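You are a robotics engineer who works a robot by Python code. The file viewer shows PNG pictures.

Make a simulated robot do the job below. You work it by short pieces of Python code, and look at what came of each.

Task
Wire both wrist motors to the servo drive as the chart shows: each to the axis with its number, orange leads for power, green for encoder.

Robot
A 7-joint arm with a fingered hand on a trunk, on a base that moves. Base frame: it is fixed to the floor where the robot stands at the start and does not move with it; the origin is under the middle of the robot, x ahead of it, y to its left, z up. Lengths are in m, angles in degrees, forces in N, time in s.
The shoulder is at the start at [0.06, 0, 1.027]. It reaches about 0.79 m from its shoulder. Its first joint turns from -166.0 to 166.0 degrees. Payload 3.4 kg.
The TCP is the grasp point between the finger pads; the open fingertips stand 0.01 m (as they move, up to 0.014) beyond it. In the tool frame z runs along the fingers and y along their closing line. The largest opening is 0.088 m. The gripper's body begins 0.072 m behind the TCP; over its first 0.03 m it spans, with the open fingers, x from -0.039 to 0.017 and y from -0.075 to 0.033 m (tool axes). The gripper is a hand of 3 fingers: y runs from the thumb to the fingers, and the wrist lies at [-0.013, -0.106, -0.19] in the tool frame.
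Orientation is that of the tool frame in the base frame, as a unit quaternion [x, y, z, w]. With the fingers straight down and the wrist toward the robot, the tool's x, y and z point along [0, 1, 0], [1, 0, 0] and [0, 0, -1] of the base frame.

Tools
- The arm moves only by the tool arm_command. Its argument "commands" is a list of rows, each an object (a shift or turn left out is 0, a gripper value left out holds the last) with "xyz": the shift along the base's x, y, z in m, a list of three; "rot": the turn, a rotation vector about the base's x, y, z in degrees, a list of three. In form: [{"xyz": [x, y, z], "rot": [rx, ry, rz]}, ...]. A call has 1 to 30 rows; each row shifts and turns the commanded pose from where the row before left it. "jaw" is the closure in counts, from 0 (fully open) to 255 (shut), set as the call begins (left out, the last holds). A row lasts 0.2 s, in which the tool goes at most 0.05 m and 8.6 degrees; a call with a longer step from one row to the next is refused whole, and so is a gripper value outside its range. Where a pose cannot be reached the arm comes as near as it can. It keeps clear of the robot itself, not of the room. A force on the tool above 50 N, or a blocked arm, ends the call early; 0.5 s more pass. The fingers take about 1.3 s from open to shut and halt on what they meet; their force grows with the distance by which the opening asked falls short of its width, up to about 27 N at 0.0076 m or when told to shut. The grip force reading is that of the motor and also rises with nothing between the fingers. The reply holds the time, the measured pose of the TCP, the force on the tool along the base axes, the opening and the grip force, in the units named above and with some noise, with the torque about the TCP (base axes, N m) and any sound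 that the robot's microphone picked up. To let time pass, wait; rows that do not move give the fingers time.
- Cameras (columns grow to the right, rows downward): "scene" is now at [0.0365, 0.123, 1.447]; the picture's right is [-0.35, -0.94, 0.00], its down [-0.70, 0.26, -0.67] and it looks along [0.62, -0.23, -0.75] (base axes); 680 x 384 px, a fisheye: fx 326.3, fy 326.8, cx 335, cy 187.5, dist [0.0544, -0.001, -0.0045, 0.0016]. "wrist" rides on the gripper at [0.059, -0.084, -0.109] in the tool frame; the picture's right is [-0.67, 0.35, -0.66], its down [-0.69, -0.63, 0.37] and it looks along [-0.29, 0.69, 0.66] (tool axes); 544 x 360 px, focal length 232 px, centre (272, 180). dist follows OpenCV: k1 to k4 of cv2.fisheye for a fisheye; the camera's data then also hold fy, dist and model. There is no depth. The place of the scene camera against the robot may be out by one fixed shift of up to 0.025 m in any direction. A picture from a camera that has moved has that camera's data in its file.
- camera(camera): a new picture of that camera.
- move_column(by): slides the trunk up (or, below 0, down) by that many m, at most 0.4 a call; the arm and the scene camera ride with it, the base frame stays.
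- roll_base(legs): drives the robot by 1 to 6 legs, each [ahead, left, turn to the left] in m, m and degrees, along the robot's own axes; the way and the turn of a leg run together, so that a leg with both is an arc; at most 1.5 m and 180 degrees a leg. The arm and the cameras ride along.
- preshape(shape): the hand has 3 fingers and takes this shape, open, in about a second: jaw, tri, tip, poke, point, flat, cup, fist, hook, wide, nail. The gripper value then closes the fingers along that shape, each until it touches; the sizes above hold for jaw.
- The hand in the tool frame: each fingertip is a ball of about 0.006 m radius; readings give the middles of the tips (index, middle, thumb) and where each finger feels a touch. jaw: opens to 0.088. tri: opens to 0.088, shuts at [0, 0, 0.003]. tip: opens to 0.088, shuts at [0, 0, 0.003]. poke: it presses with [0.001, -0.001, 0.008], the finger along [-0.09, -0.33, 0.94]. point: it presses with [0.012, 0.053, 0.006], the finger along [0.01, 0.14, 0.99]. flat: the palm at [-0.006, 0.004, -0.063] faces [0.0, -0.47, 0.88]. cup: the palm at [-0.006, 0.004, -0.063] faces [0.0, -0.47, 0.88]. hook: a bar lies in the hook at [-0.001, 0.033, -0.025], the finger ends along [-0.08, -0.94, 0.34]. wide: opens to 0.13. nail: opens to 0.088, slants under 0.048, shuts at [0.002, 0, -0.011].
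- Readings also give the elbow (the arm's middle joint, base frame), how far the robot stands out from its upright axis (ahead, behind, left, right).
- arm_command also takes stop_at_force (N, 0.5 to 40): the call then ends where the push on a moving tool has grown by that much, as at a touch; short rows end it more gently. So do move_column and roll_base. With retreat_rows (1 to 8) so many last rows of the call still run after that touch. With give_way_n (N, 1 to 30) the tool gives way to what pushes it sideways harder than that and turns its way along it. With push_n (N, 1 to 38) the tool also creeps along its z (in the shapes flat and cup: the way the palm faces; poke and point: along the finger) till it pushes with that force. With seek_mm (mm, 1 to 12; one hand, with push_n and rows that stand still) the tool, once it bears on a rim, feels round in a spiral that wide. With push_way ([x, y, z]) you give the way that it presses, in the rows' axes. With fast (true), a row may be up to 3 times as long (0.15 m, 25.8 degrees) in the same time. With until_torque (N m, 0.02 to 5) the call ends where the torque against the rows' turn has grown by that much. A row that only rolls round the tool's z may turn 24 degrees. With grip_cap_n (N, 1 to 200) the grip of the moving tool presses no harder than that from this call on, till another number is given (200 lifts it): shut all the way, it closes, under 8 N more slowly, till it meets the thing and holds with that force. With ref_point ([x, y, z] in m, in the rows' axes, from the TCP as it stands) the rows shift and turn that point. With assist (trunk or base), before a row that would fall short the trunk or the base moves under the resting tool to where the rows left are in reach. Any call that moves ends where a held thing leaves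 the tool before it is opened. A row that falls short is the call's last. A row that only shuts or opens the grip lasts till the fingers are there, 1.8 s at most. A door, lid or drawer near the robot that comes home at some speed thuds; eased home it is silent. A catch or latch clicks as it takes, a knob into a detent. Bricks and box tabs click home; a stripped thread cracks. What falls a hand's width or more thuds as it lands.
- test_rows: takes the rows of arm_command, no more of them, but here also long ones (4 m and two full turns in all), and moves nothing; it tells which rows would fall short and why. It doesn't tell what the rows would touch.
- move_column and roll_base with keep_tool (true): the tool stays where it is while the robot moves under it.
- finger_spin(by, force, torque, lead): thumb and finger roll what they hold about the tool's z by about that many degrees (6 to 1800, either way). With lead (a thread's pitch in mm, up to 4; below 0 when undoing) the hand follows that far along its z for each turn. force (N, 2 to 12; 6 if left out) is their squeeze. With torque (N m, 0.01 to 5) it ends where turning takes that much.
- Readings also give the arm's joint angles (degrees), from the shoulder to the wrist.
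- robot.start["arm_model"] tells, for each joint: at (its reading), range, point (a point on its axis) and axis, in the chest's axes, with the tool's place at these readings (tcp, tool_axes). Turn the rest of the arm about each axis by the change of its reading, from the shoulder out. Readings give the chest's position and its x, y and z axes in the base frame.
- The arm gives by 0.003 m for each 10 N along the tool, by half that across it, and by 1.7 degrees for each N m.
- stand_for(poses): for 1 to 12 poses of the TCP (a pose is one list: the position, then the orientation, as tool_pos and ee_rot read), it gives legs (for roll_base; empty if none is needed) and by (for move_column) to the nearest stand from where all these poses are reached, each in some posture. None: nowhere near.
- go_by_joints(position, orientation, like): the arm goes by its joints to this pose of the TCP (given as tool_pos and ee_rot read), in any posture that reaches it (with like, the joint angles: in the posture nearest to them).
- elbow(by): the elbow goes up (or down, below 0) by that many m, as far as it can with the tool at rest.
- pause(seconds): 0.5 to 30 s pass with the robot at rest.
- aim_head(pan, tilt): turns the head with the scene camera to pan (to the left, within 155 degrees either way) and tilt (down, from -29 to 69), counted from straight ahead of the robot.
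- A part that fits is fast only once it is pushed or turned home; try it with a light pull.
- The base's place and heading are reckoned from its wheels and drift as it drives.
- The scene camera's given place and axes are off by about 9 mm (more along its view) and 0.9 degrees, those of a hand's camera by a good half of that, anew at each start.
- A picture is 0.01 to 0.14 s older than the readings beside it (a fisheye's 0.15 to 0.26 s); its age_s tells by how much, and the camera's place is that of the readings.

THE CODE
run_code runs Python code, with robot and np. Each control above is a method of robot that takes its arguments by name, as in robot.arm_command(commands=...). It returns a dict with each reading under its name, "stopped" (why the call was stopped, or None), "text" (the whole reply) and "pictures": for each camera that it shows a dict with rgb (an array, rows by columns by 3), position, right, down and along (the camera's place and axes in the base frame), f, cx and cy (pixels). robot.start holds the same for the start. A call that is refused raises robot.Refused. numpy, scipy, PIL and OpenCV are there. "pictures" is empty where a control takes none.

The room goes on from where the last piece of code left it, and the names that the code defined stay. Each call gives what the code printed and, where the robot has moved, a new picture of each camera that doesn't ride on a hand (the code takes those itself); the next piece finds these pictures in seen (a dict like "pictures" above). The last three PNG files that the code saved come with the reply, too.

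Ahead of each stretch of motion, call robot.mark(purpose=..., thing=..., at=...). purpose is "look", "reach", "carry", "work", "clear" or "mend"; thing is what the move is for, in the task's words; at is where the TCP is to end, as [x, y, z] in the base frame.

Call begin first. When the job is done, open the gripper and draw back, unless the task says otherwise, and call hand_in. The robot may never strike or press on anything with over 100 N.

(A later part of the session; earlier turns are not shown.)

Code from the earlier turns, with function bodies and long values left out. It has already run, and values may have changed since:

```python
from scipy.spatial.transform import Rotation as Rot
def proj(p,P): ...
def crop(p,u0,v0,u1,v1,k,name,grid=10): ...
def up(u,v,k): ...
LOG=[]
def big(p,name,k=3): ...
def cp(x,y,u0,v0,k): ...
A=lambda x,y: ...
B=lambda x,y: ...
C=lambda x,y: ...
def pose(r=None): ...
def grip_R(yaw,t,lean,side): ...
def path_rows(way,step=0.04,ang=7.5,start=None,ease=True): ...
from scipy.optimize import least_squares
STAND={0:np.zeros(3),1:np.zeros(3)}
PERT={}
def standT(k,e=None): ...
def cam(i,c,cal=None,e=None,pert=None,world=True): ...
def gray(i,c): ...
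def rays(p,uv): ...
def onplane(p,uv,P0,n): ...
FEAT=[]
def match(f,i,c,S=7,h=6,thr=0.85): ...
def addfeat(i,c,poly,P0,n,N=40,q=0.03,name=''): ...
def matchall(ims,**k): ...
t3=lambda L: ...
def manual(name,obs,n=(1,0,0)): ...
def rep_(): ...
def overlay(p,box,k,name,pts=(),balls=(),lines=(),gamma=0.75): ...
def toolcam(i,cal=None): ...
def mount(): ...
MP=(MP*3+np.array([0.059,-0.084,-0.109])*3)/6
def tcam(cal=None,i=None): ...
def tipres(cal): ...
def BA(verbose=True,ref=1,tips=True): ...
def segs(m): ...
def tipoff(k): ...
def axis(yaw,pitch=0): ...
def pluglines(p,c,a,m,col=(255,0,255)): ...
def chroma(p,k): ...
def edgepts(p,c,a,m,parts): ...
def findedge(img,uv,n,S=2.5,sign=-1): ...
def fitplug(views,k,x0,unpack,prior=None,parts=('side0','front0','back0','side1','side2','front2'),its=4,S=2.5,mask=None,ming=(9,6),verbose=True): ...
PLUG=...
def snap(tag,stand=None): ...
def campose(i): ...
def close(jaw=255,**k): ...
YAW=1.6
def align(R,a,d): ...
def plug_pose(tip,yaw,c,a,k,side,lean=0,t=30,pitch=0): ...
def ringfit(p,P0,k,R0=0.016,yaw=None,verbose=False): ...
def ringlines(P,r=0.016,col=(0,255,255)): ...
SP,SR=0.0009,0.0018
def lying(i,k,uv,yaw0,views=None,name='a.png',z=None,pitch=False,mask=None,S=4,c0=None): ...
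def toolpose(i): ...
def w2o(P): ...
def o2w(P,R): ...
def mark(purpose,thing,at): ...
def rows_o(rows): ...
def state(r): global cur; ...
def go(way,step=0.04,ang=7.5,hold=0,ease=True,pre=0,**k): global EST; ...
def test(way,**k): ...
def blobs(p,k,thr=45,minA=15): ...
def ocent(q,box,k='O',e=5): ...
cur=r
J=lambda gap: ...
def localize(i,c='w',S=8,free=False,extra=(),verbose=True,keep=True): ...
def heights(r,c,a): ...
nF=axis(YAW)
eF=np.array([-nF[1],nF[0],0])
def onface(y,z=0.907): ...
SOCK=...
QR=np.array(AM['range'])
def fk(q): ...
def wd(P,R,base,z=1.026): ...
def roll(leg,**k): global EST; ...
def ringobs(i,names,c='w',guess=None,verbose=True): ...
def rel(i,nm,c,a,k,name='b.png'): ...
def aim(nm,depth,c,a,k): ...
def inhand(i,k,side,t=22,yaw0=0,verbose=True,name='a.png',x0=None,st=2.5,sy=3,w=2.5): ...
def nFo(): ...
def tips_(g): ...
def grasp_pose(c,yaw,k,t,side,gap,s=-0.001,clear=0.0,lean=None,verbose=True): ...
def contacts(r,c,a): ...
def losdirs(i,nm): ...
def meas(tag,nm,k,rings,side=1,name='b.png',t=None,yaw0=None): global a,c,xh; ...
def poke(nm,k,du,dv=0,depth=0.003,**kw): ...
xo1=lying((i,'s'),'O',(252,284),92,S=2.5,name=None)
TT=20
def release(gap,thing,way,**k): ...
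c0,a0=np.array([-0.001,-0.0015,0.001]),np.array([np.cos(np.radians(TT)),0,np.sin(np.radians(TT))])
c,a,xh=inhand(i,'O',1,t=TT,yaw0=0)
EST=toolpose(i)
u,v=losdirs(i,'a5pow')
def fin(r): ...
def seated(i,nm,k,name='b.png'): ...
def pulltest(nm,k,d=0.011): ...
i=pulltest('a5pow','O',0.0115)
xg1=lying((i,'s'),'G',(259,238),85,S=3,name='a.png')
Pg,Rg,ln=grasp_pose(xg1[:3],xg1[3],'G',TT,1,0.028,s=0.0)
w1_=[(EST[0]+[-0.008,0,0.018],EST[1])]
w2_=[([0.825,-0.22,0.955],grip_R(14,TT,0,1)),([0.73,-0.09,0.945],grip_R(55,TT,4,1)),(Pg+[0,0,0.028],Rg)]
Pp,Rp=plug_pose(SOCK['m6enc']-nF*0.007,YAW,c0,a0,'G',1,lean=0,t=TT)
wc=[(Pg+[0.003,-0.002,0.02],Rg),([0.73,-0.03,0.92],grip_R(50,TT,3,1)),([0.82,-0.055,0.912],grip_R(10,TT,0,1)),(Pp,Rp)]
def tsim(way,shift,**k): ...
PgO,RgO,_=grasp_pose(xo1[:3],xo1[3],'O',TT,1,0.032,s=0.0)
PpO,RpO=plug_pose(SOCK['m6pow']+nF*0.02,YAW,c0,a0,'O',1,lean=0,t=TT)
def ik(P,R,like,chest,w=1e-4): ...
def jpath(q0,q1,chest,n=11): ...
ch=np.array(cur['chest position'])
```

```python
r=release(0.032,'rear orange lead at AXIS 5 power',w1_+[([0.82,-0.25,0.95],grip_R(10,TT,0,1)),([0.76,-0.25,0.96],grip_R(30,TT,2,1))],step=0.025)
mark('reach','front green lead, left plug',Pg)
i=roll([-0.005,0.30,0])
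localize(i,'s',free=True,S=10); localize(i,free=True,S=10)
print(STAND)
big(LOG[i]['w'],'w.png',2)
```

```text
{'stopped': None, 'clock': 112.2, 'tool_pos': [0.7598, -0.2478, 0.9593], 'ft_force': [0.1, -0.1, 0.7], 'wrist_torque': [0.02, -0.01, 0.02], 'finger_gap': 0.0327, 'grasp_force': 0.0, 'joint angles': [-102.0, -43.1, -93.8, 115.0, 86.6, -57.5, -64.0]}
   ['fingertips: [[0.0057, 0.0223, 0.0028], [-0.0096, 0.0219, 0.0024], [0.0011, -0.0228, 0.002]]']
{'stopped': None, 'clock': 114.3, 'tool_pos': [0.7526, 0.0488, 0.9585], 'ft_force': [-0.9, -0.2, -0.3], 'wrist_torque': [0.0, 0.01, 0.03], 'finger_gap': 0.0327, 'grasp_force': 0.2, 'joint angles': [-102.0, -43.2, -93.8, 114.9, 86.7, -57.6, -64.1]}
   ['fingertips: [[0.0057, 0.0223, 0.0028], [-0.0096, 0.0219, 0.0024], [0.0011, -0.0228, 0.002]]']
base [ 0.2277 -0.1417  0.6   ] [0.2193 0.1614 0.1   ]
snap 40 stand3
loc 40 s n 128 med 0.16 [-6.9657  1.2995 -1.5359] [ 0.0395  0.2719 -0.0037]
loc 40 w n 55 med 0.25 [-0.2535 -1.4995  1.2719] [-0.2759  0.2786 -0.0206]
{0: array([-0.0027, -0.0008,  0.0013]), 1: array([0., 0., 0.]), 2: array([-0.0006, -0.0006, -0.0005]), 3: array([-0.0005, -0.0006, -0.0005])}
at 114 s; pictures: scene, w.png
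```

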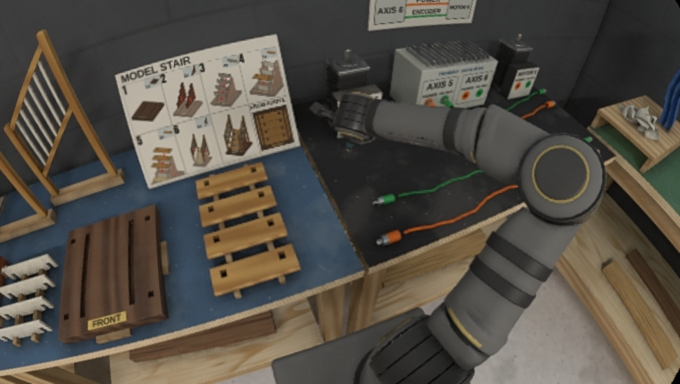

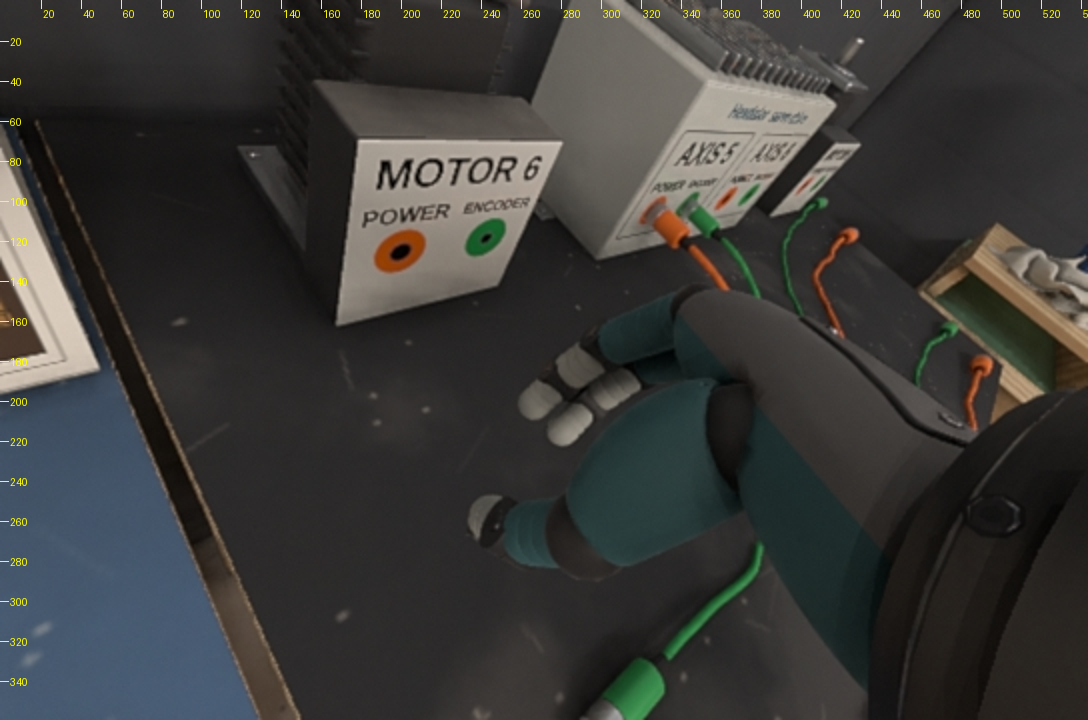

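```python
def fitstand(n,ims=None):
    ims=ims or sorted({k for f in FEAT for k in f['obs'] if LOG[k[0]]['stand']==n})
    D={k:([f['P'] for f in FEAT if k in f['obs'] and len(f['obs'])>2 and f['ref']!=k],[f['obs'][k] for f in FEAT if k in f['obs'] and len(f['obs'])>2 and f['ref']!=k]) for k in ims}
    ims=[k for k in ims if len(D[k][0])>=2]
    def res(x):
        out=[]
        for j,k in enumerate(ims):
            pe=x[3+6*j:9+6*j]; d=proj(cam(*k,e=x[:3],pert=pe),np.array(D[k][0]))-np.array(D[k][1]); nr=np.linalg.norm(d,axis=1,keepdims=True)/0.5+1e-9
            out+= [(d/0.5*np.sqrt(4*np.log1p(nr**2/4))/nr).ravel(),pe/(np.array([SP]*3+[SR]*3) if k[1]=='w' else np.array([.002]*3+[.004]*3))]
        return np.concatenate(out)
    x=least_squares(res,np.r_[STAND[n],np.concatenate([PERT.get(k,np.zeros(6)) for k in ims])],x_scale=1e-3).x
    STAND[n]=x[:3]
    for j,k in enumerate(ims): PERT[k]=x[3+6*j:9+6*j]
    print('stand',n,x[:3],{k:(PERT[k][:3]*1000).round(1) for k in ims[-3:]})
ringobs(40,['m6pow','m6enc','a6pow','a6enc'],verbose=False); fitstand(3)
xg1=lying((40,'s'),'G',(0,0),xg1[3],c0=xg1[:3],S=3,name=None)
Pg,Rg,ln=grasp_pose(xg1[:3],xg1[3],'G',TT,1,0.028,s=0.0)
def gbj(P,R,like):
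    global EST
    Rz,_=standT(LOG[-1]['stand']); r=robot.go_by_joints(position=w2o(P).tolist(),orientation=(Rot.from_matrix(Rz.T)*R).as_quat().tolist(),like=list(map(float,like))); state(r); EST=(np.array(P),R); return r
chw=np.array(cur['chest position'])
q1,e1=ik(w2o(Pg+[0,0,0.04]),Rg,[25,15,-10,120,60,40,-70],chw); print(q1,e1)
r=gbj(Pg+[0,0,0.04],Rg,q1)
i=snap('preG1L'); localize(i); xg1=lying(i,'G',(0,0),xg1[3],c0=xg1[:3],S=6)
```

```text
stand 3 [ 0.0004  0.0016 -0.0053] {(40, 's'): array([-3.3,  1.7, -1.9]), (40, 'w'): array([ 0.2, -0.1,  0.9])}
n 56 rms 0.65 sd [0.0004 0.0004 0.0005 1.0787 0.2975]
lying G [ 0.6528  0.0081  0.8601 91.2782  0.0115]
lean 7.7 tip heights [13.7275  9.0158  7.4   ] P [0.653  0.008  0.8634]
[ 33.1813  15.3456 -10.8602 122.7864  74.6286  48.1365 -95.5201] 0.00014872620068011292
{'stopped': None, 'clock': 118.2, 'tool_pos': [0.6528, 0.0103, 0.9037], 'ft_force': [-0.6, -0.1, 0.5], 'wrist_torque': [-0.01, 0.0, 0.02], 'finger_gap': 0.0327, 'grasp_force': 0.1, 'joint angles': [31.8, 16.1, -12.8, 122.0, 74.6, 48.9, -95.5]}
   ['fingertips: [[0.0057, 0.0223, 0.0028], [-0.0096, 0.0219, 0.0024], [0.0011, -0.0228, 0.002]]']
snap 41 preG1L
loc 41 w n 121 med 0.12 [0.1764 1.5731 0.9445] [ 0.049  -0.0047  0.0374]
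n 50 rms 0.4 sd [0.0003 0.0001 0.0004 0.4304 0.2894]
lying G [ 0.6534  0.0073  0.86   87.9538 -0.091 ]
at 118 s; pictures: scene, a.png
```

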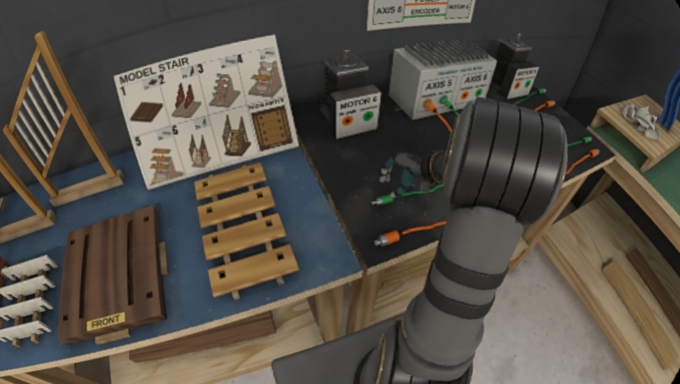

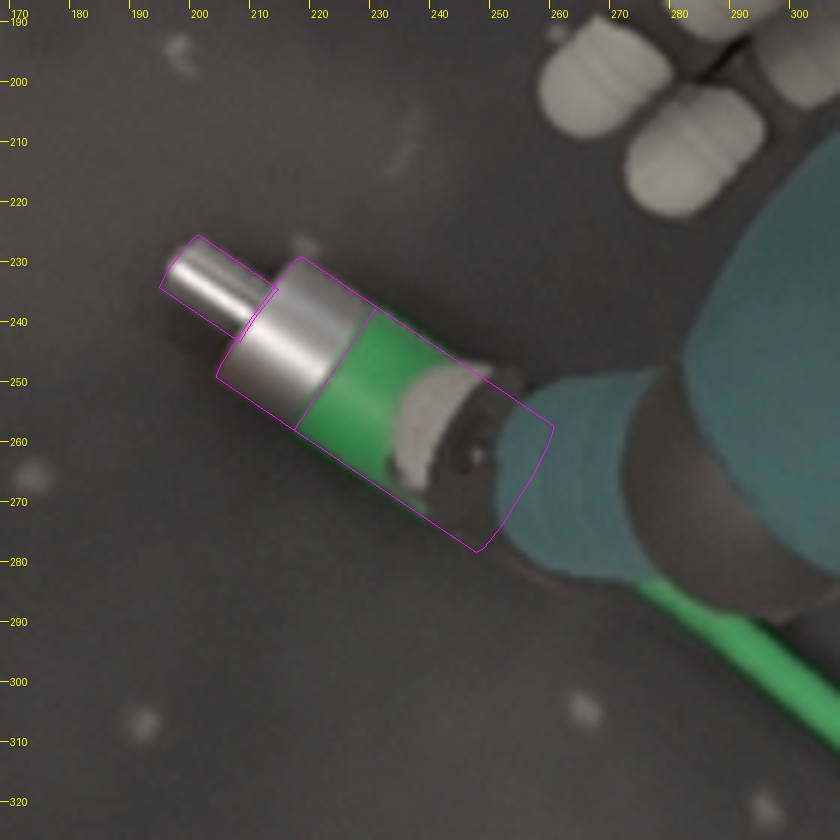

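```python
def grasp(x,k,side,thing,t=None,press=0.002,gap=None,s=0.0,lean=None):
    global EST,c,a,xh,Pg,Rg
    t=TT if t is None else t; gap=gap or 2*PLUG[k]['r']+0.010
    Pg,Rg,ln=grasp_pose(x[:3],x[3],k,t,side,gap,s=s,lean=lean)
    mark('reach',thing,Pg)
    r=go([(Pg+[0,0,0.012],Rg)],step=0.012,jaw=J(gap))
    r=go([(Pg+[0,0,-press],Rg)],step=0.005,ease=False,stop_at_force=7)
    r=robot.arm_command(commands=[dict(xyz=[0,0,-0.0003*(press>0.001)])]*2+[dict(xyz=[0,0,0])]*3,jaw=255,grip_cap_n=12); state(r)
    i=snap('grip'); localize(i,verbose=False); print('tool',toolpose(i)[0],'planned',Pg)
    c,a,xh=inhand(i,k,side,t=t,yaw0=0); heights(cur,c,a); contacts(cur,c,a); return i
EST=toolpose(41)
i=grasp(xg1,'G',1,'front green lead, left plug')
```

```text
lean 7.7 tip heights [13.7275  9.0158  7.4   ] P [0.6536 0.0072 0.8634]
{'stopped': None, 'clock': 119.6, 'tool_pos': [0.6537, 0.0074, 0.8742], 'ft_force': [0.1, 0.2, -0.2], 'wrist_torque': [-0.02, -0.01, 0.01], 'finger_gap': 0.0286, 'grasp_force': 0.1, 'joint angles': [32.5, 19.5, -11.6, 124.4, 82.9, 45.5, -102.4]}
   ['fingertips: [[0.0048, 0.0195, 0.0034], [-0.0099, 0.0195, 0.0031], [-0.0002, -0.0212, 0.0016]]']
{'stopped': None, 'clock': 120.8, 'tool_pos': [0.653, 0.0066, 0.8625], 'ft_force': [-1.3, -0.9, 6.0], 'wrist_torque': [-0.03, 0.12, 0.02], 'finger_gap': 0.0289, 'grasp_force': 0.1, 'joint angles': [32.9, 21.6, -11.3, 124.4, 85.1, 45.4, -105.3]}
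   ['fingertips: [[0.0048, 0.0195, 0.0034], [-0.0099, 0.0195, 0.0031], [0.0014, -0.0216, 0.0024]]', 'touch: [-, -, [-0.004, -0.0217, 0.0094]]']
{'stopped': None, 'clock': 122.8, 'tool_pos': [0.6535, 0.0067, 0.8619], 'ft_force': [-0.2, -0.5, 6.3], 'wrist_torque': [-0.05, -0.04, -0.02], 'finger_gap': 0.0119, 'grasp_force': 11.8, 'joint angles': [33.1, 21.8, -11.2, 124.4, 85.5, 45.5, -105.8]}
   ['mean force: [-0.07, -0.33, 5.51]', 'fingertips: [[0.0048, 0.0113, 0.0033], [-0.0091, 0.0114, 0.0036], [0.0005, -0.014, 0.0022]]', 'touch: [[0.0043, 0.0074, 0.0041], [-0.0101, 0.0083, 0.0055], [0.0011, -0.0098, 0.0029]]']
snap 42 grip
tool [0.6533 0.0058 0.8627] planned [0.6536 0.0072 0.8634]
n 52 rms 0.51 sd [0.0001 0.0002 0.0004 0.6244 0.4385]
in hand [-0.0001 -0.0011  0.0042 19.8112  1.9852] tip [0.0359 0.0002 0.0172]
tips above axis (mm) [ 2.5 -2.5  2.1] along [ 4.7 -8.2 -0.6]
contacts above axis (mm) [ 1.6 -4.6  1.7] along [ 4.4 -8.6  0.4] side [-8.3 -9.7  8.7]
at 123 s; pictures: scene, a.png
```

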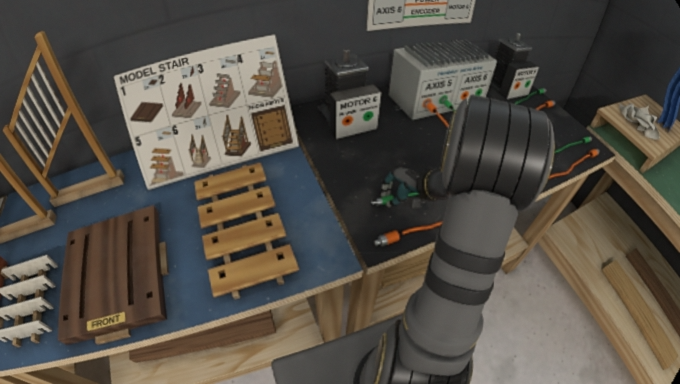

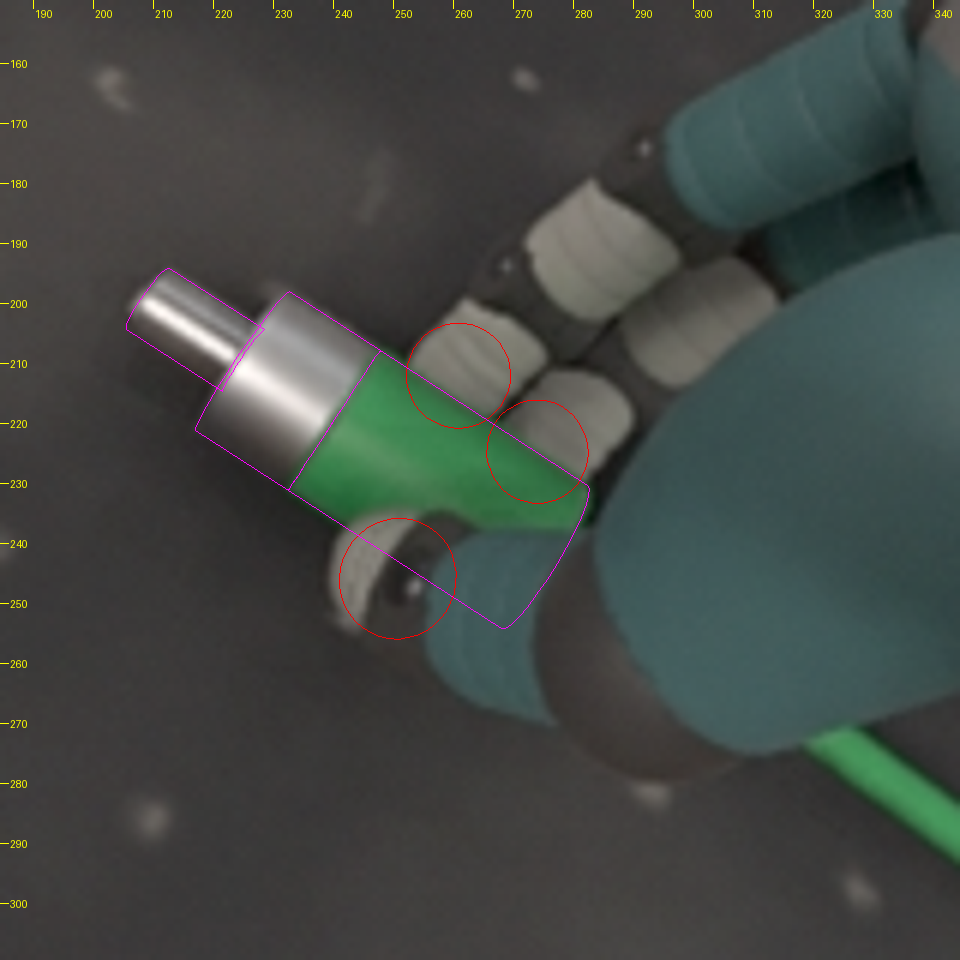

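```python
Pp,Rp=plug_pose(SOCK['m6enc']-nF*0.007+[0,0.0007,0.0012],YAW,c,a,'G',1,lean=0,t=TT)
wc=[(EST[0]+[0.003,-0.002,0.02],EST[1]),([0.725,-0.025,0.915],grip_R(52,TT,4,1)),([0.805,-0.05,0.914],grip_R(14,TT,1,1)),(Pp-nF*0.02+[0,0.001,0.001],Rp),(Pp,Rp)]
test(wc+[(Pp+nF*0.026,Rp)],step=0.03)
mark('carry','front green lead, left plug to MOTOR 6 encoder',Pp)
r=go(wc,step=0.03,hold=1)
i=meas('nearM6E','m6enc','G',['m6pow','m6enc']); contacts(cur,c,a); big(LOG[i]['w'],'w.png',2)
```

```text
15 every row is in reach
{'stopped': None, 'clock': 126.3, 'tool_pos': [0.859, -0.0555, 0.9091], 'ft_force': [-0.2, 0.1, -1.1], 'wrist_torque': [-0.01, 0.01, -0.01], 'finger_gap': 0.0108, 'grasp_force': 8.2, 'joint angles': [-22.7, 70.2, -74.1, 69.0, 46.8, 45.4, 60.1]}
   ['fingertips: [[0.006, 0.0112, 0.0032], [-0.009, 0.0103, 0.0049], [0.0014, -0.014, 0.0028]]', 'touch: [[0.005, 0.0069, 0.0039], [-0.009, 0.0067, 0.0042], [0.0008, -0.0094, 0.003]]']
snap 43 nearM6E
tips above axis (mm) [ 3.  -3.4  1.9] along [ 5.3 -8.4  0.8]
tip - socket (in, left, up) mm [-7.1  2.6  0.7] axis yaw,pitch [1.8 1.2]
   u,v mm 1.9 -1.8 xh [-0.     -0.0016  0.0044 18.5888 -0.0283]
contacts above axis (mm) [ 2.  -2.7  1.6] along [ 4.6 -8.6  0.3] side [-8.5 -8.3  7.8]
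at 126 s; pictures: scene, b.png, w.png
```

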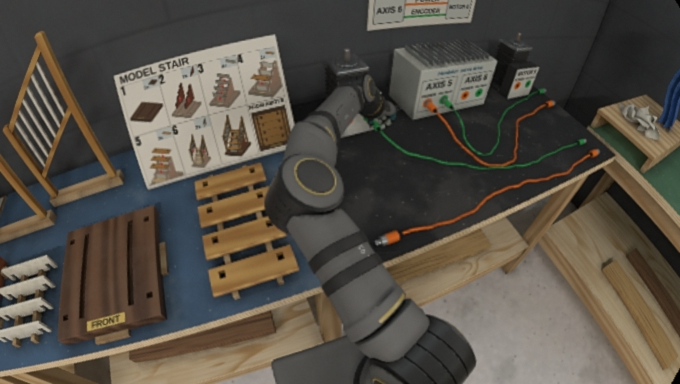

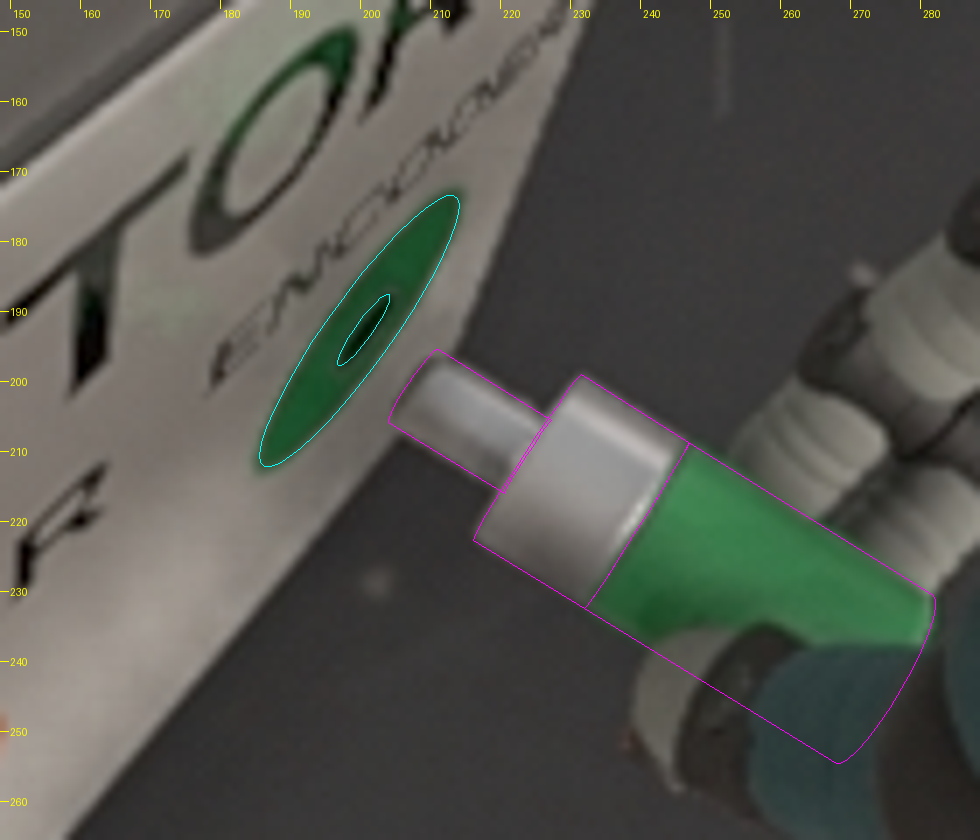

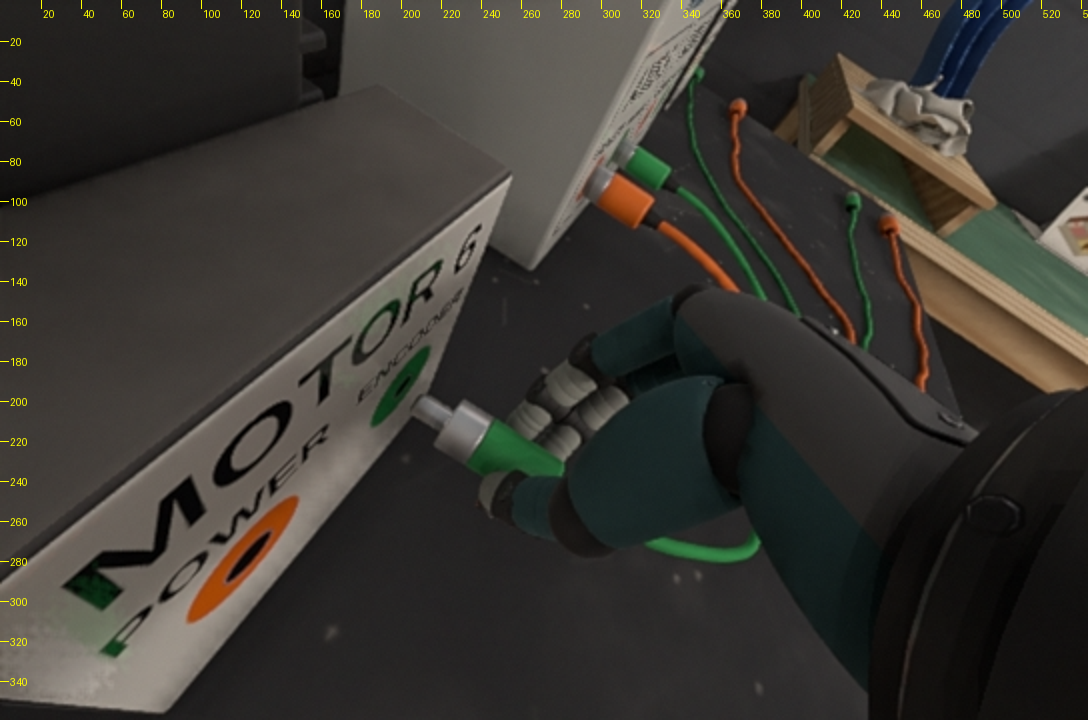

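```python
def insert(i,nm,k,thing,du,rings,side=1):
    global EST,u,v
    EST=toolpose(i); u,v=losdirs(i,nm)
    mark('work',thing,aim(nm,0.0125,c,a,k)[0])
    r=poke(nm,k,du,depth=0.004); f=fin(r); print('force',np.round(f,1))
    j=meas('poke',nm,k,rings,side=side); P,R=toolpose(j); depth=(P+R.apply(c+a*tipoff(k))-SOCK[nm])@nF
    return j,depth,f
def home(nm,k,more=0.0145):
    r=go([(EST[0]+nF*more,EST[1])],step=0.0025,ease=False,hold=2,jaw=255,grip_cap_n=24); print('force',np.round(fin(r),1))
    return 'snap' in r['text']
j,depth,f=insert(i,'m6enc','G','front green lead, plug into MOTOR 6 encoder',0.0013,['m6pow'])
if depth>0.0015 and f[0]<4:
    ok=home('m6enc','G'); print(ok)
    if ok: i=pulltest('m6enc','G')
```

```text
{'stopped': None, 'clock': 127.9, 'tool_pos': [0.869, -0.0572, 0.912], 'ft_force': [-2.6, 0.3, 0.3], 'wrist_torque': [0.0, 0.03, 0.0], 'finger_gap': 0.0114, 'grasp_force': 11.8, 'joint angles': [-19.3, 72.7, -75.0, 61.1, 45.3, 50.4, 64.6]}
   ['mean force: [-2.66, -0.24, -0.4]', 'fingertips: [[0.0046, 0.0104, 0.0032], [-0.009, 0.0103, 0.0049], [0.0014, -0.014, 0.0028]]', 'touch: [[0.0054, 0.0074, 0.0039], [-0.0088, 0.0068, 0.0034], [0.0007, -0.0098, 0.0036]]']
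force [ 2.7 -0.2 -0.4]
snap 44 poke
tips above axis (mm) [ 2.7 -3.5  2. ] along [ 4.6 -7.6  1.6]
tip - socket (in, left, up) mm [ 1.8 -0.5  0.4] axis yaw,pitch [ 0.3 -1.2]
   u,v mm 0.1 0.6 xh [-0.0007 -0.0016  0.0041 19.8787 -0.132 ]
{'stopped': None, 'clock': 130.2, 'tool_pos': [0.882, -0.0575, 0.9135], 'ft_force': [-8.8, 0.4, 2.7], 'wrist_torque': [0.01, -0.01, 0.09], 'finger_gap': 0.0078, 'grasp_force': 24.1, 'joint angles': [-15.8, 74.4, -75.0, 54.1, 44.7, 53.2, 67.5]}
   ['mean force: [-13.69, 0.12, 1.3]', 'fingertips: [[0.0049, 0.0076, 0.0022], [-0.009, 0.0103, 0.0049], [-0.0041, -0.0133, 0.0018]]', 'touch: [[0.0038, 0.0059, 0.0045], [-0.01, 0.007, 0.0044], [-0.0044, -0.0098, 0.003]]']
force [13.7  0.6  1.3]
False
at 130 s; pictures: scene, b.png
```

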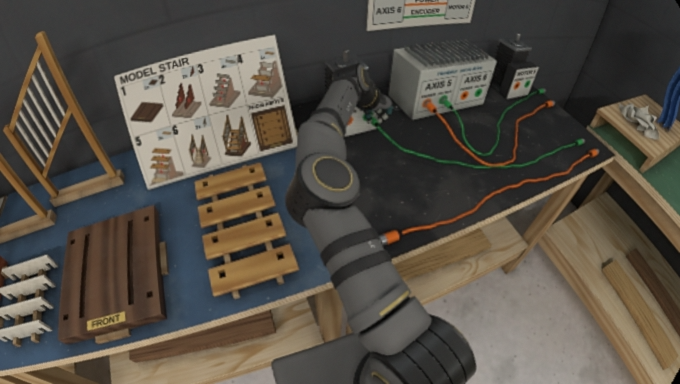

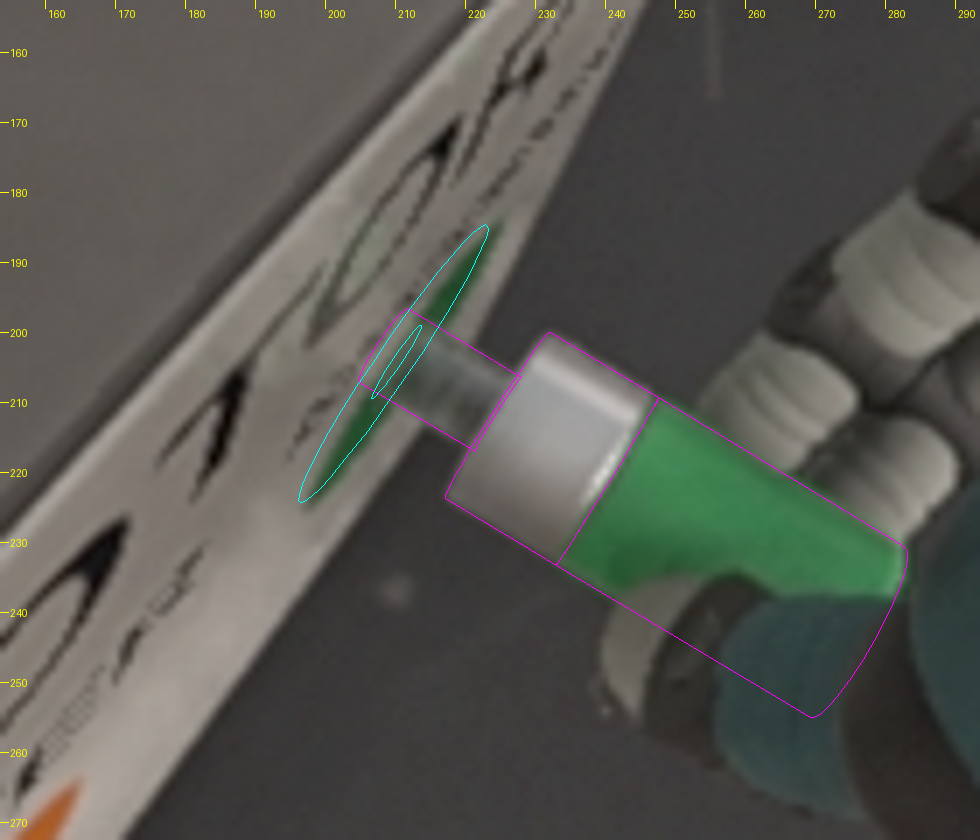

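```python
i=snap('home'); localize(i); seated(i,'m6enc','G')
c,a,xh=inhand(i,'G',1,t=xh[3],x0=xh+[-0.003,0,-0.001,0,0],yaw0=xh[4],name=None); heights(cur,c,a); rel(i,'m6enc',c,a,'G','a.png')
```

```text
snap 45 home
loc 45 w n 3 med 0.44 [ 0.3095 -0.2613 -0.1665] [ 0.0223  0.0008 -0.0336]
n 28 rms 0.63 sd [0.0002 0.0003 0.0005 0.8811 0.5957]
in hand [-0.0051 -0.0021  0.0056 20.1063 -0.1895] tip [ 0.031  -0.0022  0.0188]
tips above axis (mm) [ 6.6 -0.7  3.9] along [ 8.1 -4.  -0.4]
tip - socket (in, left, up) mm [11.2 -0.1  0.5] axis yaw,pitch [ 0.3 -1.5]
at 130 s; pictures: b.png, a.png
```

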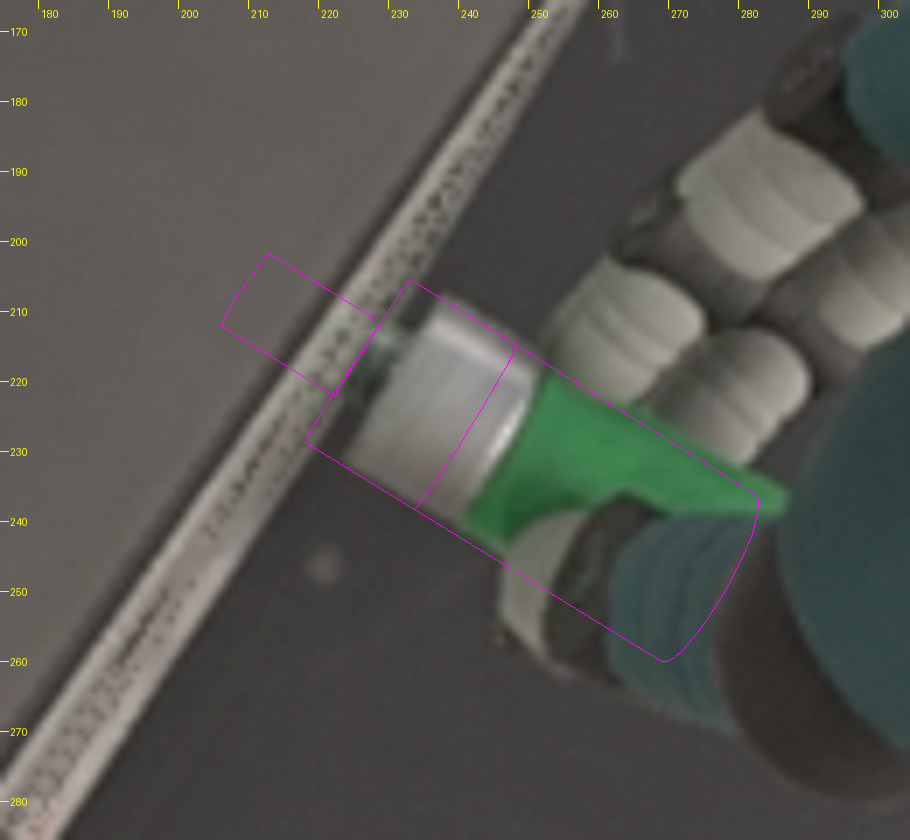

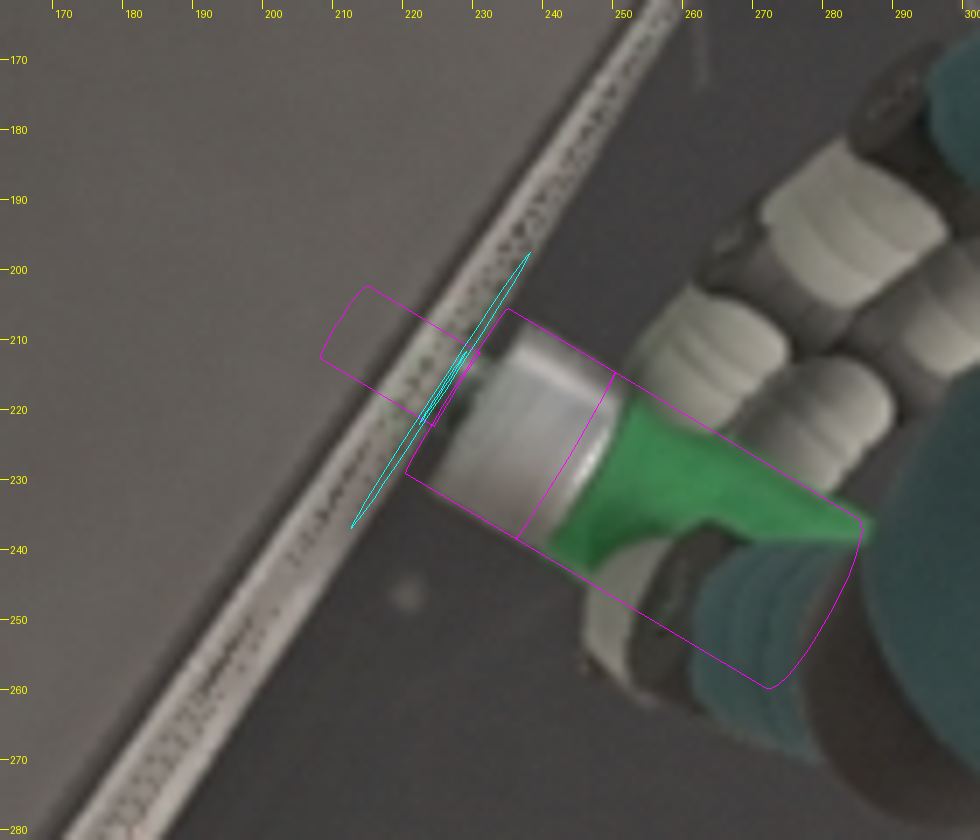

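```python
def regrip(nm,k,gapmm,side=1,t=None,lean=0,cz=0.001):
    global EST
    t=TT if t is None else t
    R=grip_R(YAW,t,lean,side); cen=SOCK[nm]-nF*(gapmm/1000+0.012+0.01385); P=cen-R.apply([-0.0005*side,-0.001,cz])
    r=go([(EST[0]-nF*0.0045,EST[1])],step=0.005,ease=False)
    r=go([(P,R)],step=0.003,ease=False,pre=2,jaw=J(2*PLUG[k]['r']+0.007),grip_cap_n=200)
    return P,R
mark('mend','front green lead, plug at MOTOR 6 encoder',EST[0])
P,R=regrip('m6enc','G',3.7)
i=snap('regrip'); localize(i); print(toolpose(i)[0],P); seated(i,'m6enc','G')
```

```text
{'stopped': 'stopped in row 1: the held thing left the tool; the commanded pose is now the measured one', 'clock': 131.4, 'tool_pos': [0.8803, -0.0612, 0.9136], 'ft_force': [1.3, -4.1, 1.1], 'wrist_torque': [-0.04, 0.01, 0.09], 'finger_gap': 0.0039, 'grasp_force': 22.8, 'joint angles': [-16.2, 73.8, -75.0, 55.4, 44.6, 52.3, 66.6]}
   ['fingertips: [[0.0085, 0.0037, 0.0019], [-0.01, 0.0037, 0.0015], [0.0133, 0.0018, -0.0022]]', 'touch: [-, [-0.0111, 0.0013, 0.0058], -]', 'stopped in row 1: the held thing left the tool; the commanded pose is now the measured one']
{'stopped': None, 'clock': 134.2, 'tool_pos': [0.877, -0.0552, 0.9065], 'ft_force': [-0.2, -0.3, -0.1], 'wrist_torque': [0.0, 0.01, -0.02], 'finger_gap': 0.0227, 'grasp_force': 0.1, 'joint angles': [-19.1, 73.4, -74.4, 60.4, 45.3, 48.8, 66.2]}
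   ['fingertips: [[0.0046, 0.0171, 0.0032], [-0.0086, 0.019, 0.0038], [0.0002, -0.0191, 0.0026]]']
snap 46 regrip
loc 46 w n 7 med 0.79 [-0.4911 -0.556   0.3712] [ 0.0984 -0.0136 -0.0193]
[ 0.8767 -0.0573  0.9076] [ 0.8761 -0.0586  0.9072]
at 134 s; pictures: scene, b.png
```

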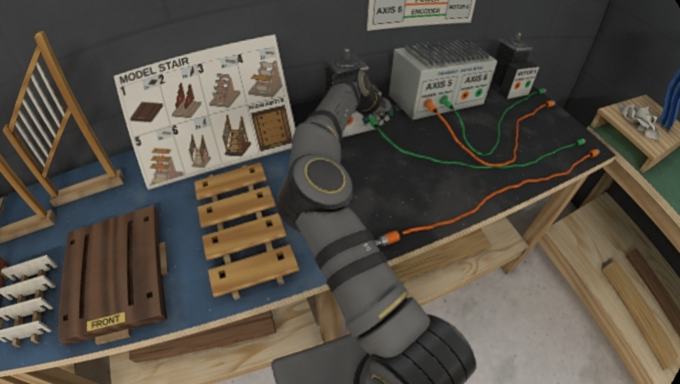

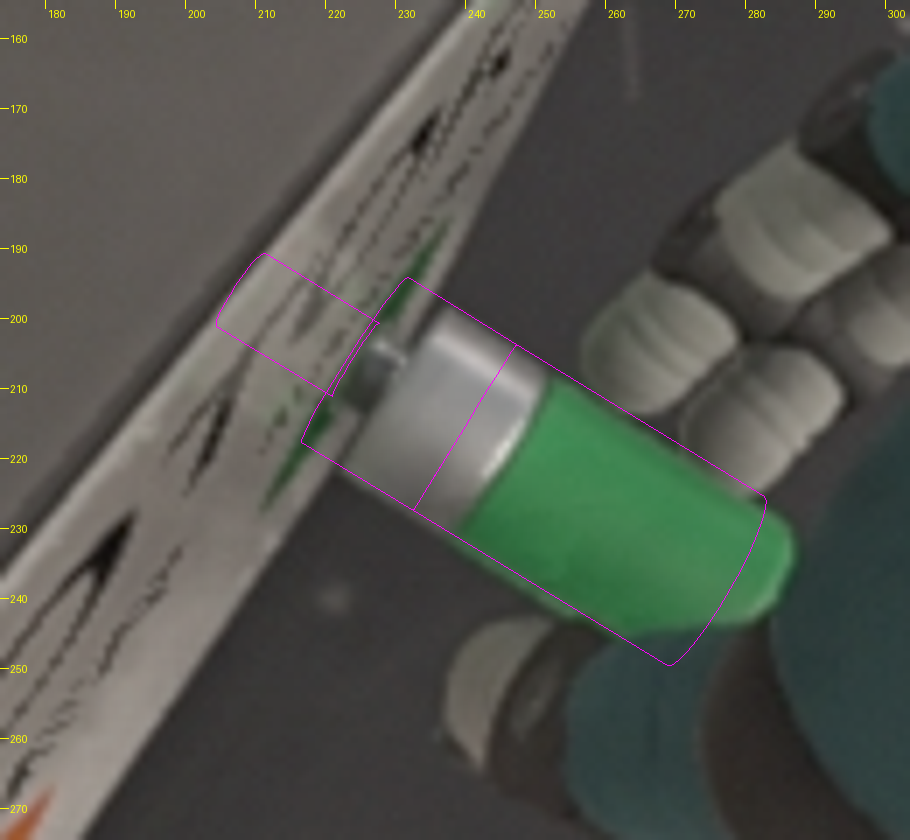

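```python
def insocket(i,nm,k,gap0,name='a.png',views=()):
    q=cam(i,'w')
    def un(x):
        ax=axis(YAW+x[3],x[4]); mouth=SOCK[nm]+eF*x[1]+np.array([0,0,x[2]]); return mouth-ax*(x[0]+0.012+0.01385),ax,PLUG[k]
    x=fitplug([q]+[cam(*v) for v in views],k,[gap0,0,0,0,0],un,prior=lambda x:np.array([x[1]/0.0004,x[2]/0.0004,x[3]/10,x[4]/10]),parts=('side0','front0','back0','side1','front1'),its=6,S=3)
    print('gap,left,up mm',(x[:3]*1000).round(1),'yaw,pitch',x[3:].round(1))
    u_,v_=proj(q,SOCK[nm])[0].astype(int); overlay(q,(u_-30,v_-40,u_+90,v_+60),8,name,lines=pluglines(q,*un(x))); return un(x),x
(cw,aw,_),xs=insocket(46,'m6enc','G',0.004)
localize(46,'s'); q=cam(46,'s'); overlay(q,(350,100,400,140),18,'b.png',lines=pluglines(q,cw,aw,PLUG['G']))
```

```text
n 43 rms 0.51 sd [0.0001 0.0002 0.0003 0.4744 0.5905]
gap,left,up mm [ 4.3  0.3 -0. ] yaw,pitch [1.4 4.8]
loc 46 s n 115 med 0.16 [-0.0822  0.0022  0.1347] [-0.0125  0.0169 -0.0818]
at 134 s; pictures: a.png, b.png
```

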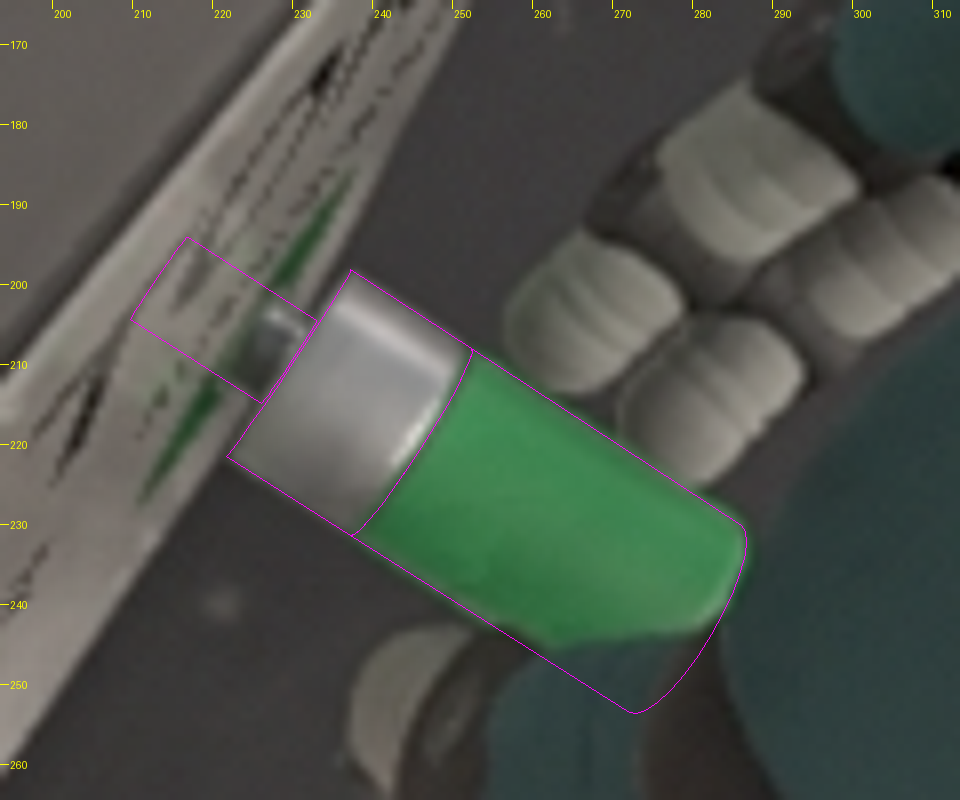

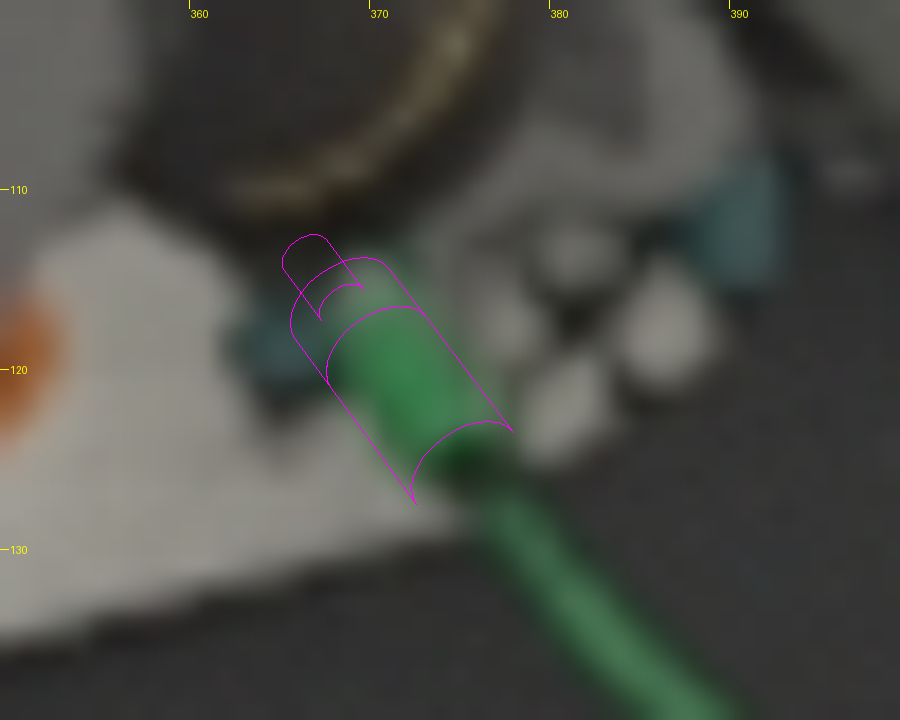

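```python
EST=toolpose(46)
ch_=np.array([0.0005,-0.001,0.0005])
R1=align(EST[1],a0,aw); P1=cw-R1.apply(ch_)
r=go([(P1,R1)],step=0.003,ang=3,ease=False)
r=robot.arm_command(commands=[dict(xyz=[0,0,0])]*3,jaw=255,grip_cap_n=24); state(r)
R2=align(R1,a0,nF); P2=SOCK['m6enc']-nF*(0.0043+0.02585)-R2.apply(ch_)
mark('work','front green lead, plug into MOTOR 6 encoder',P2+nF*0.0043)
r=go([(P2+nF*0.001,R2),(P2+nF*0.0115,R2)],step=0.0025,ang=3,ease=False,hold=2); print(np.round(fin(r),1))
i=snap('home'); localize(i); seated(i,'m6enc','G')
```

```text
{'stopped': None, 'clock': 135.3, 'tool_pos': [0.8752, -0.0557, 0.9032], 'ft_force': [0.4, -0.5, -0.2], 'wrist_torque': [0.02, -0.01, 0.01], 'finger_gap': 0.0227, 'grasp_force': 0.1, 'joint angles': [-22.2, 71.1, -72.5, 68.8, 48.2, 40.3, 63.1]}
   ['fingertips: [[0.0046, 0.0171, 0.0032], [-0.0086, 0.019, 0.0038], [0.0002, -0.0191, 0.0026]]']
{'stopped': None, 'clock': 136.6, 'tool_pos': [0.8749, -0.0561, 0.9027], 'ft_force': [-0.3, 0.7, -0.4], 'wrist_torque': [0.02, -0.04, -0.09], 'finger_gap': 0.0065, 'grasp_force': 24.3, 'joint angles': [-22.2, 71.1, -72.5, 68.8, 48.2, 40.3, 63.2]}
   ['mean force: [-0.07, 0.3, 0.09]', 'fingertips: [[0.0064, 0.0103, 0.0046], [-0.0101, 0.0086, 0.0032], [-0.0004, -0.0112, 0.0022]]', 'touch: [[0.0066, 0.0089, 0.0029], [-0.0084, 0.0068, -0.0008], [-0.0004, -0.0079, -0.0002]]']
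{'stopped': None, 'clock': 138.4, 'tool_pos': [0.8799, -0.0574, 0.9043], 'ft_force': [-18.9, 1.6, -4.6], 'wrist_torque': [0.04, 0.0, -0.15], 'finger_gap': 0.0065, 'grasp_force': 24.2, 'joint angles': [-17.0, 74.7, -74.3, 56.4, 44.5, 50.9, 68.8]}
   ['mean force: [-19.68, 1.87, -3.14]', 'fingertips: [[0.0031, 0.0109, 0.0037], [-0.0106, 0.0097, 0.0031], [-0.0059, -0.0094, 0.0021]]', 'touch: [[0.0031, 0.0076, 0.0031], [-0.0086, 0.0064, 0.001], [-0.0034, -0.0065, -0.0002]]']
[19.6  2.5 -3.1]
snap 47 home
loc 47 w n 4 med 0.41 [ 0.4695 -0.1513  0.0916] [-0.0114 -0.0252 -0.0638]
at 138 s; pictures: scene, b.png
```

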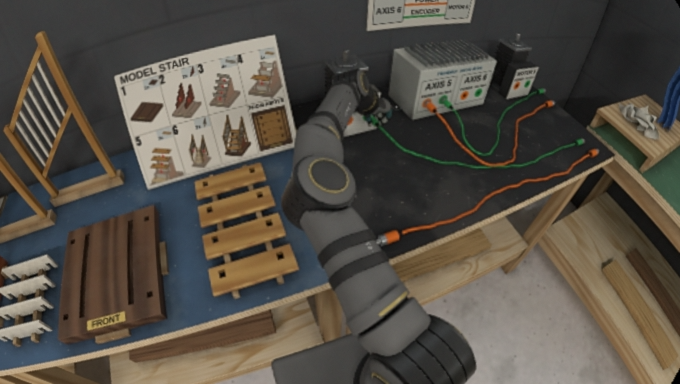

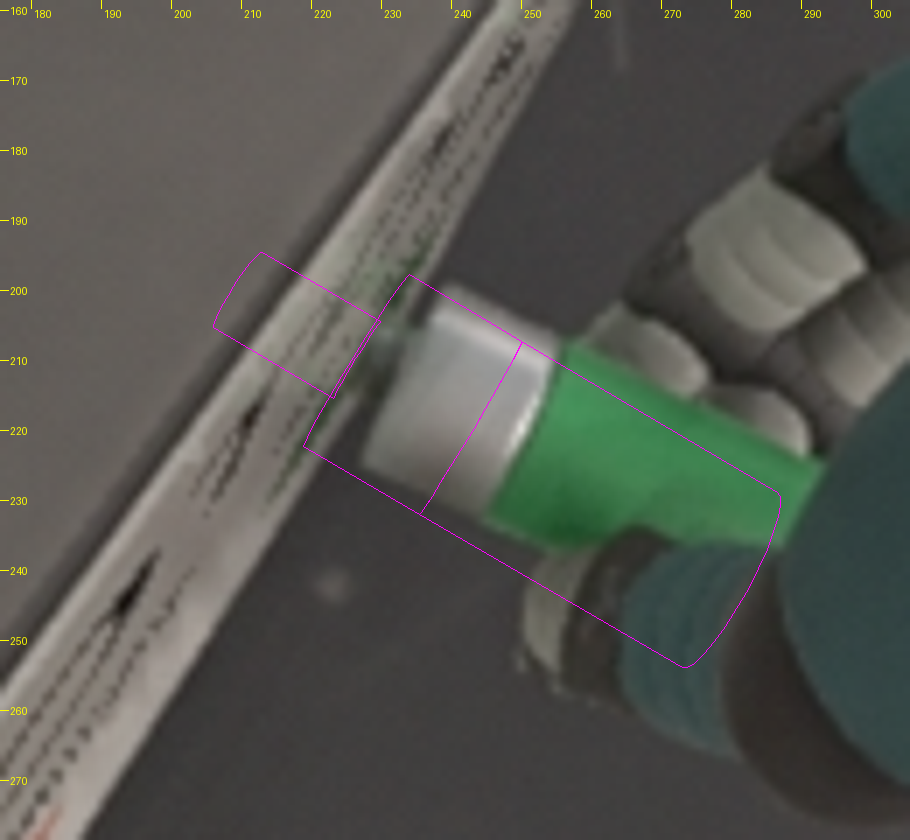

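```python
def insocket(i,nm,k,gap0,name='a.png',views=(),y0=0,p0=0,S=3):
    q=cam(i,'w')
    def un(x):
        ax=axis(YAW+x[3],x[4]); mouth=SOCK[nm]+eF*x[1]+np.array([0,0,x[2]]); return mouth-ax*(x[0]+0.012+0.01385),ax,PLUG[k]
    I=q['rgb'].astype(float); tuv=proj(tcam(i=i),np.array(LOG[i]['r']['fingertips']))
    def mask(p,uv,kind):
        if p is not q: return False
        if np.linalg.norm(uv-tuv[2])<14: return True
        u,v=np.round(uv).astype(int); pt=I[v-2:v+3,u-2:u+3].reshape(-1,3)
        return ((pt[:,2]>pt[:,0]*1.15)&(pt[:,2]>0.85*pt[:,1])&(pt[:,1]>35)).sum()>2
    x=fitplug([q]+[cam(*v) for v in views],k,[gap0,0,0,y0,p0],un,prior=lambda x:np.array([x[1]/0.0005,x[2]/0.0005,x[3]/10,x[4]/10]),parts=('side0','front0','back0','side1','front1'),its=6,S=S,mask=mask)
    print('gap,left,up mm',(x[:3]*1000).round(1),'yaw,pitch',x[3:].round(1))
    u_,v_=proj(q,SOCK[nm])[0].astype(int); overlay(q,(u_-30,v_-40,u_+90,v_+60),8,name,lines=pluglines(q,*un(x))); return un(x),x
(cw,aw,_),xs=insocket(47,'m6enc','G',0.0045,y0=6,S=4)
localize(47,'s'); q=cam(47,'s'); overlay(q,(350,100,400,140),18,'b.png',lines=pluglines(q,cw,aw,PLUG['G']))
P,R=toolpose(47); print((P-EST[0])*1000,np.degrees((R*EST[1].inv()).as_rotvec()),R.inv().apply(cw-P),R.inv().apply(aw))
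```

```text
n 34 rms 0.34 sd [0.0001 0.0003 0.0004 0.5693 0.6746]
gap,left,up mm [ 4.2 -0.7  0.3] yaw,pitch [ 5.6 -0.3]
loc 47 s n 116 med 0.15 [0.0509 0.4851 0.1394] [ 0.0241  0.0031 -0.0743]
[-6.6181 -1.6483 -1.3008] [ 0.1876  0.1485 -0.9275] [-0.0032  0.0012 -0.0027] [ 0.9328 -0.1131  0.3421]
at 138 s; pictures: a.png, b.png
```

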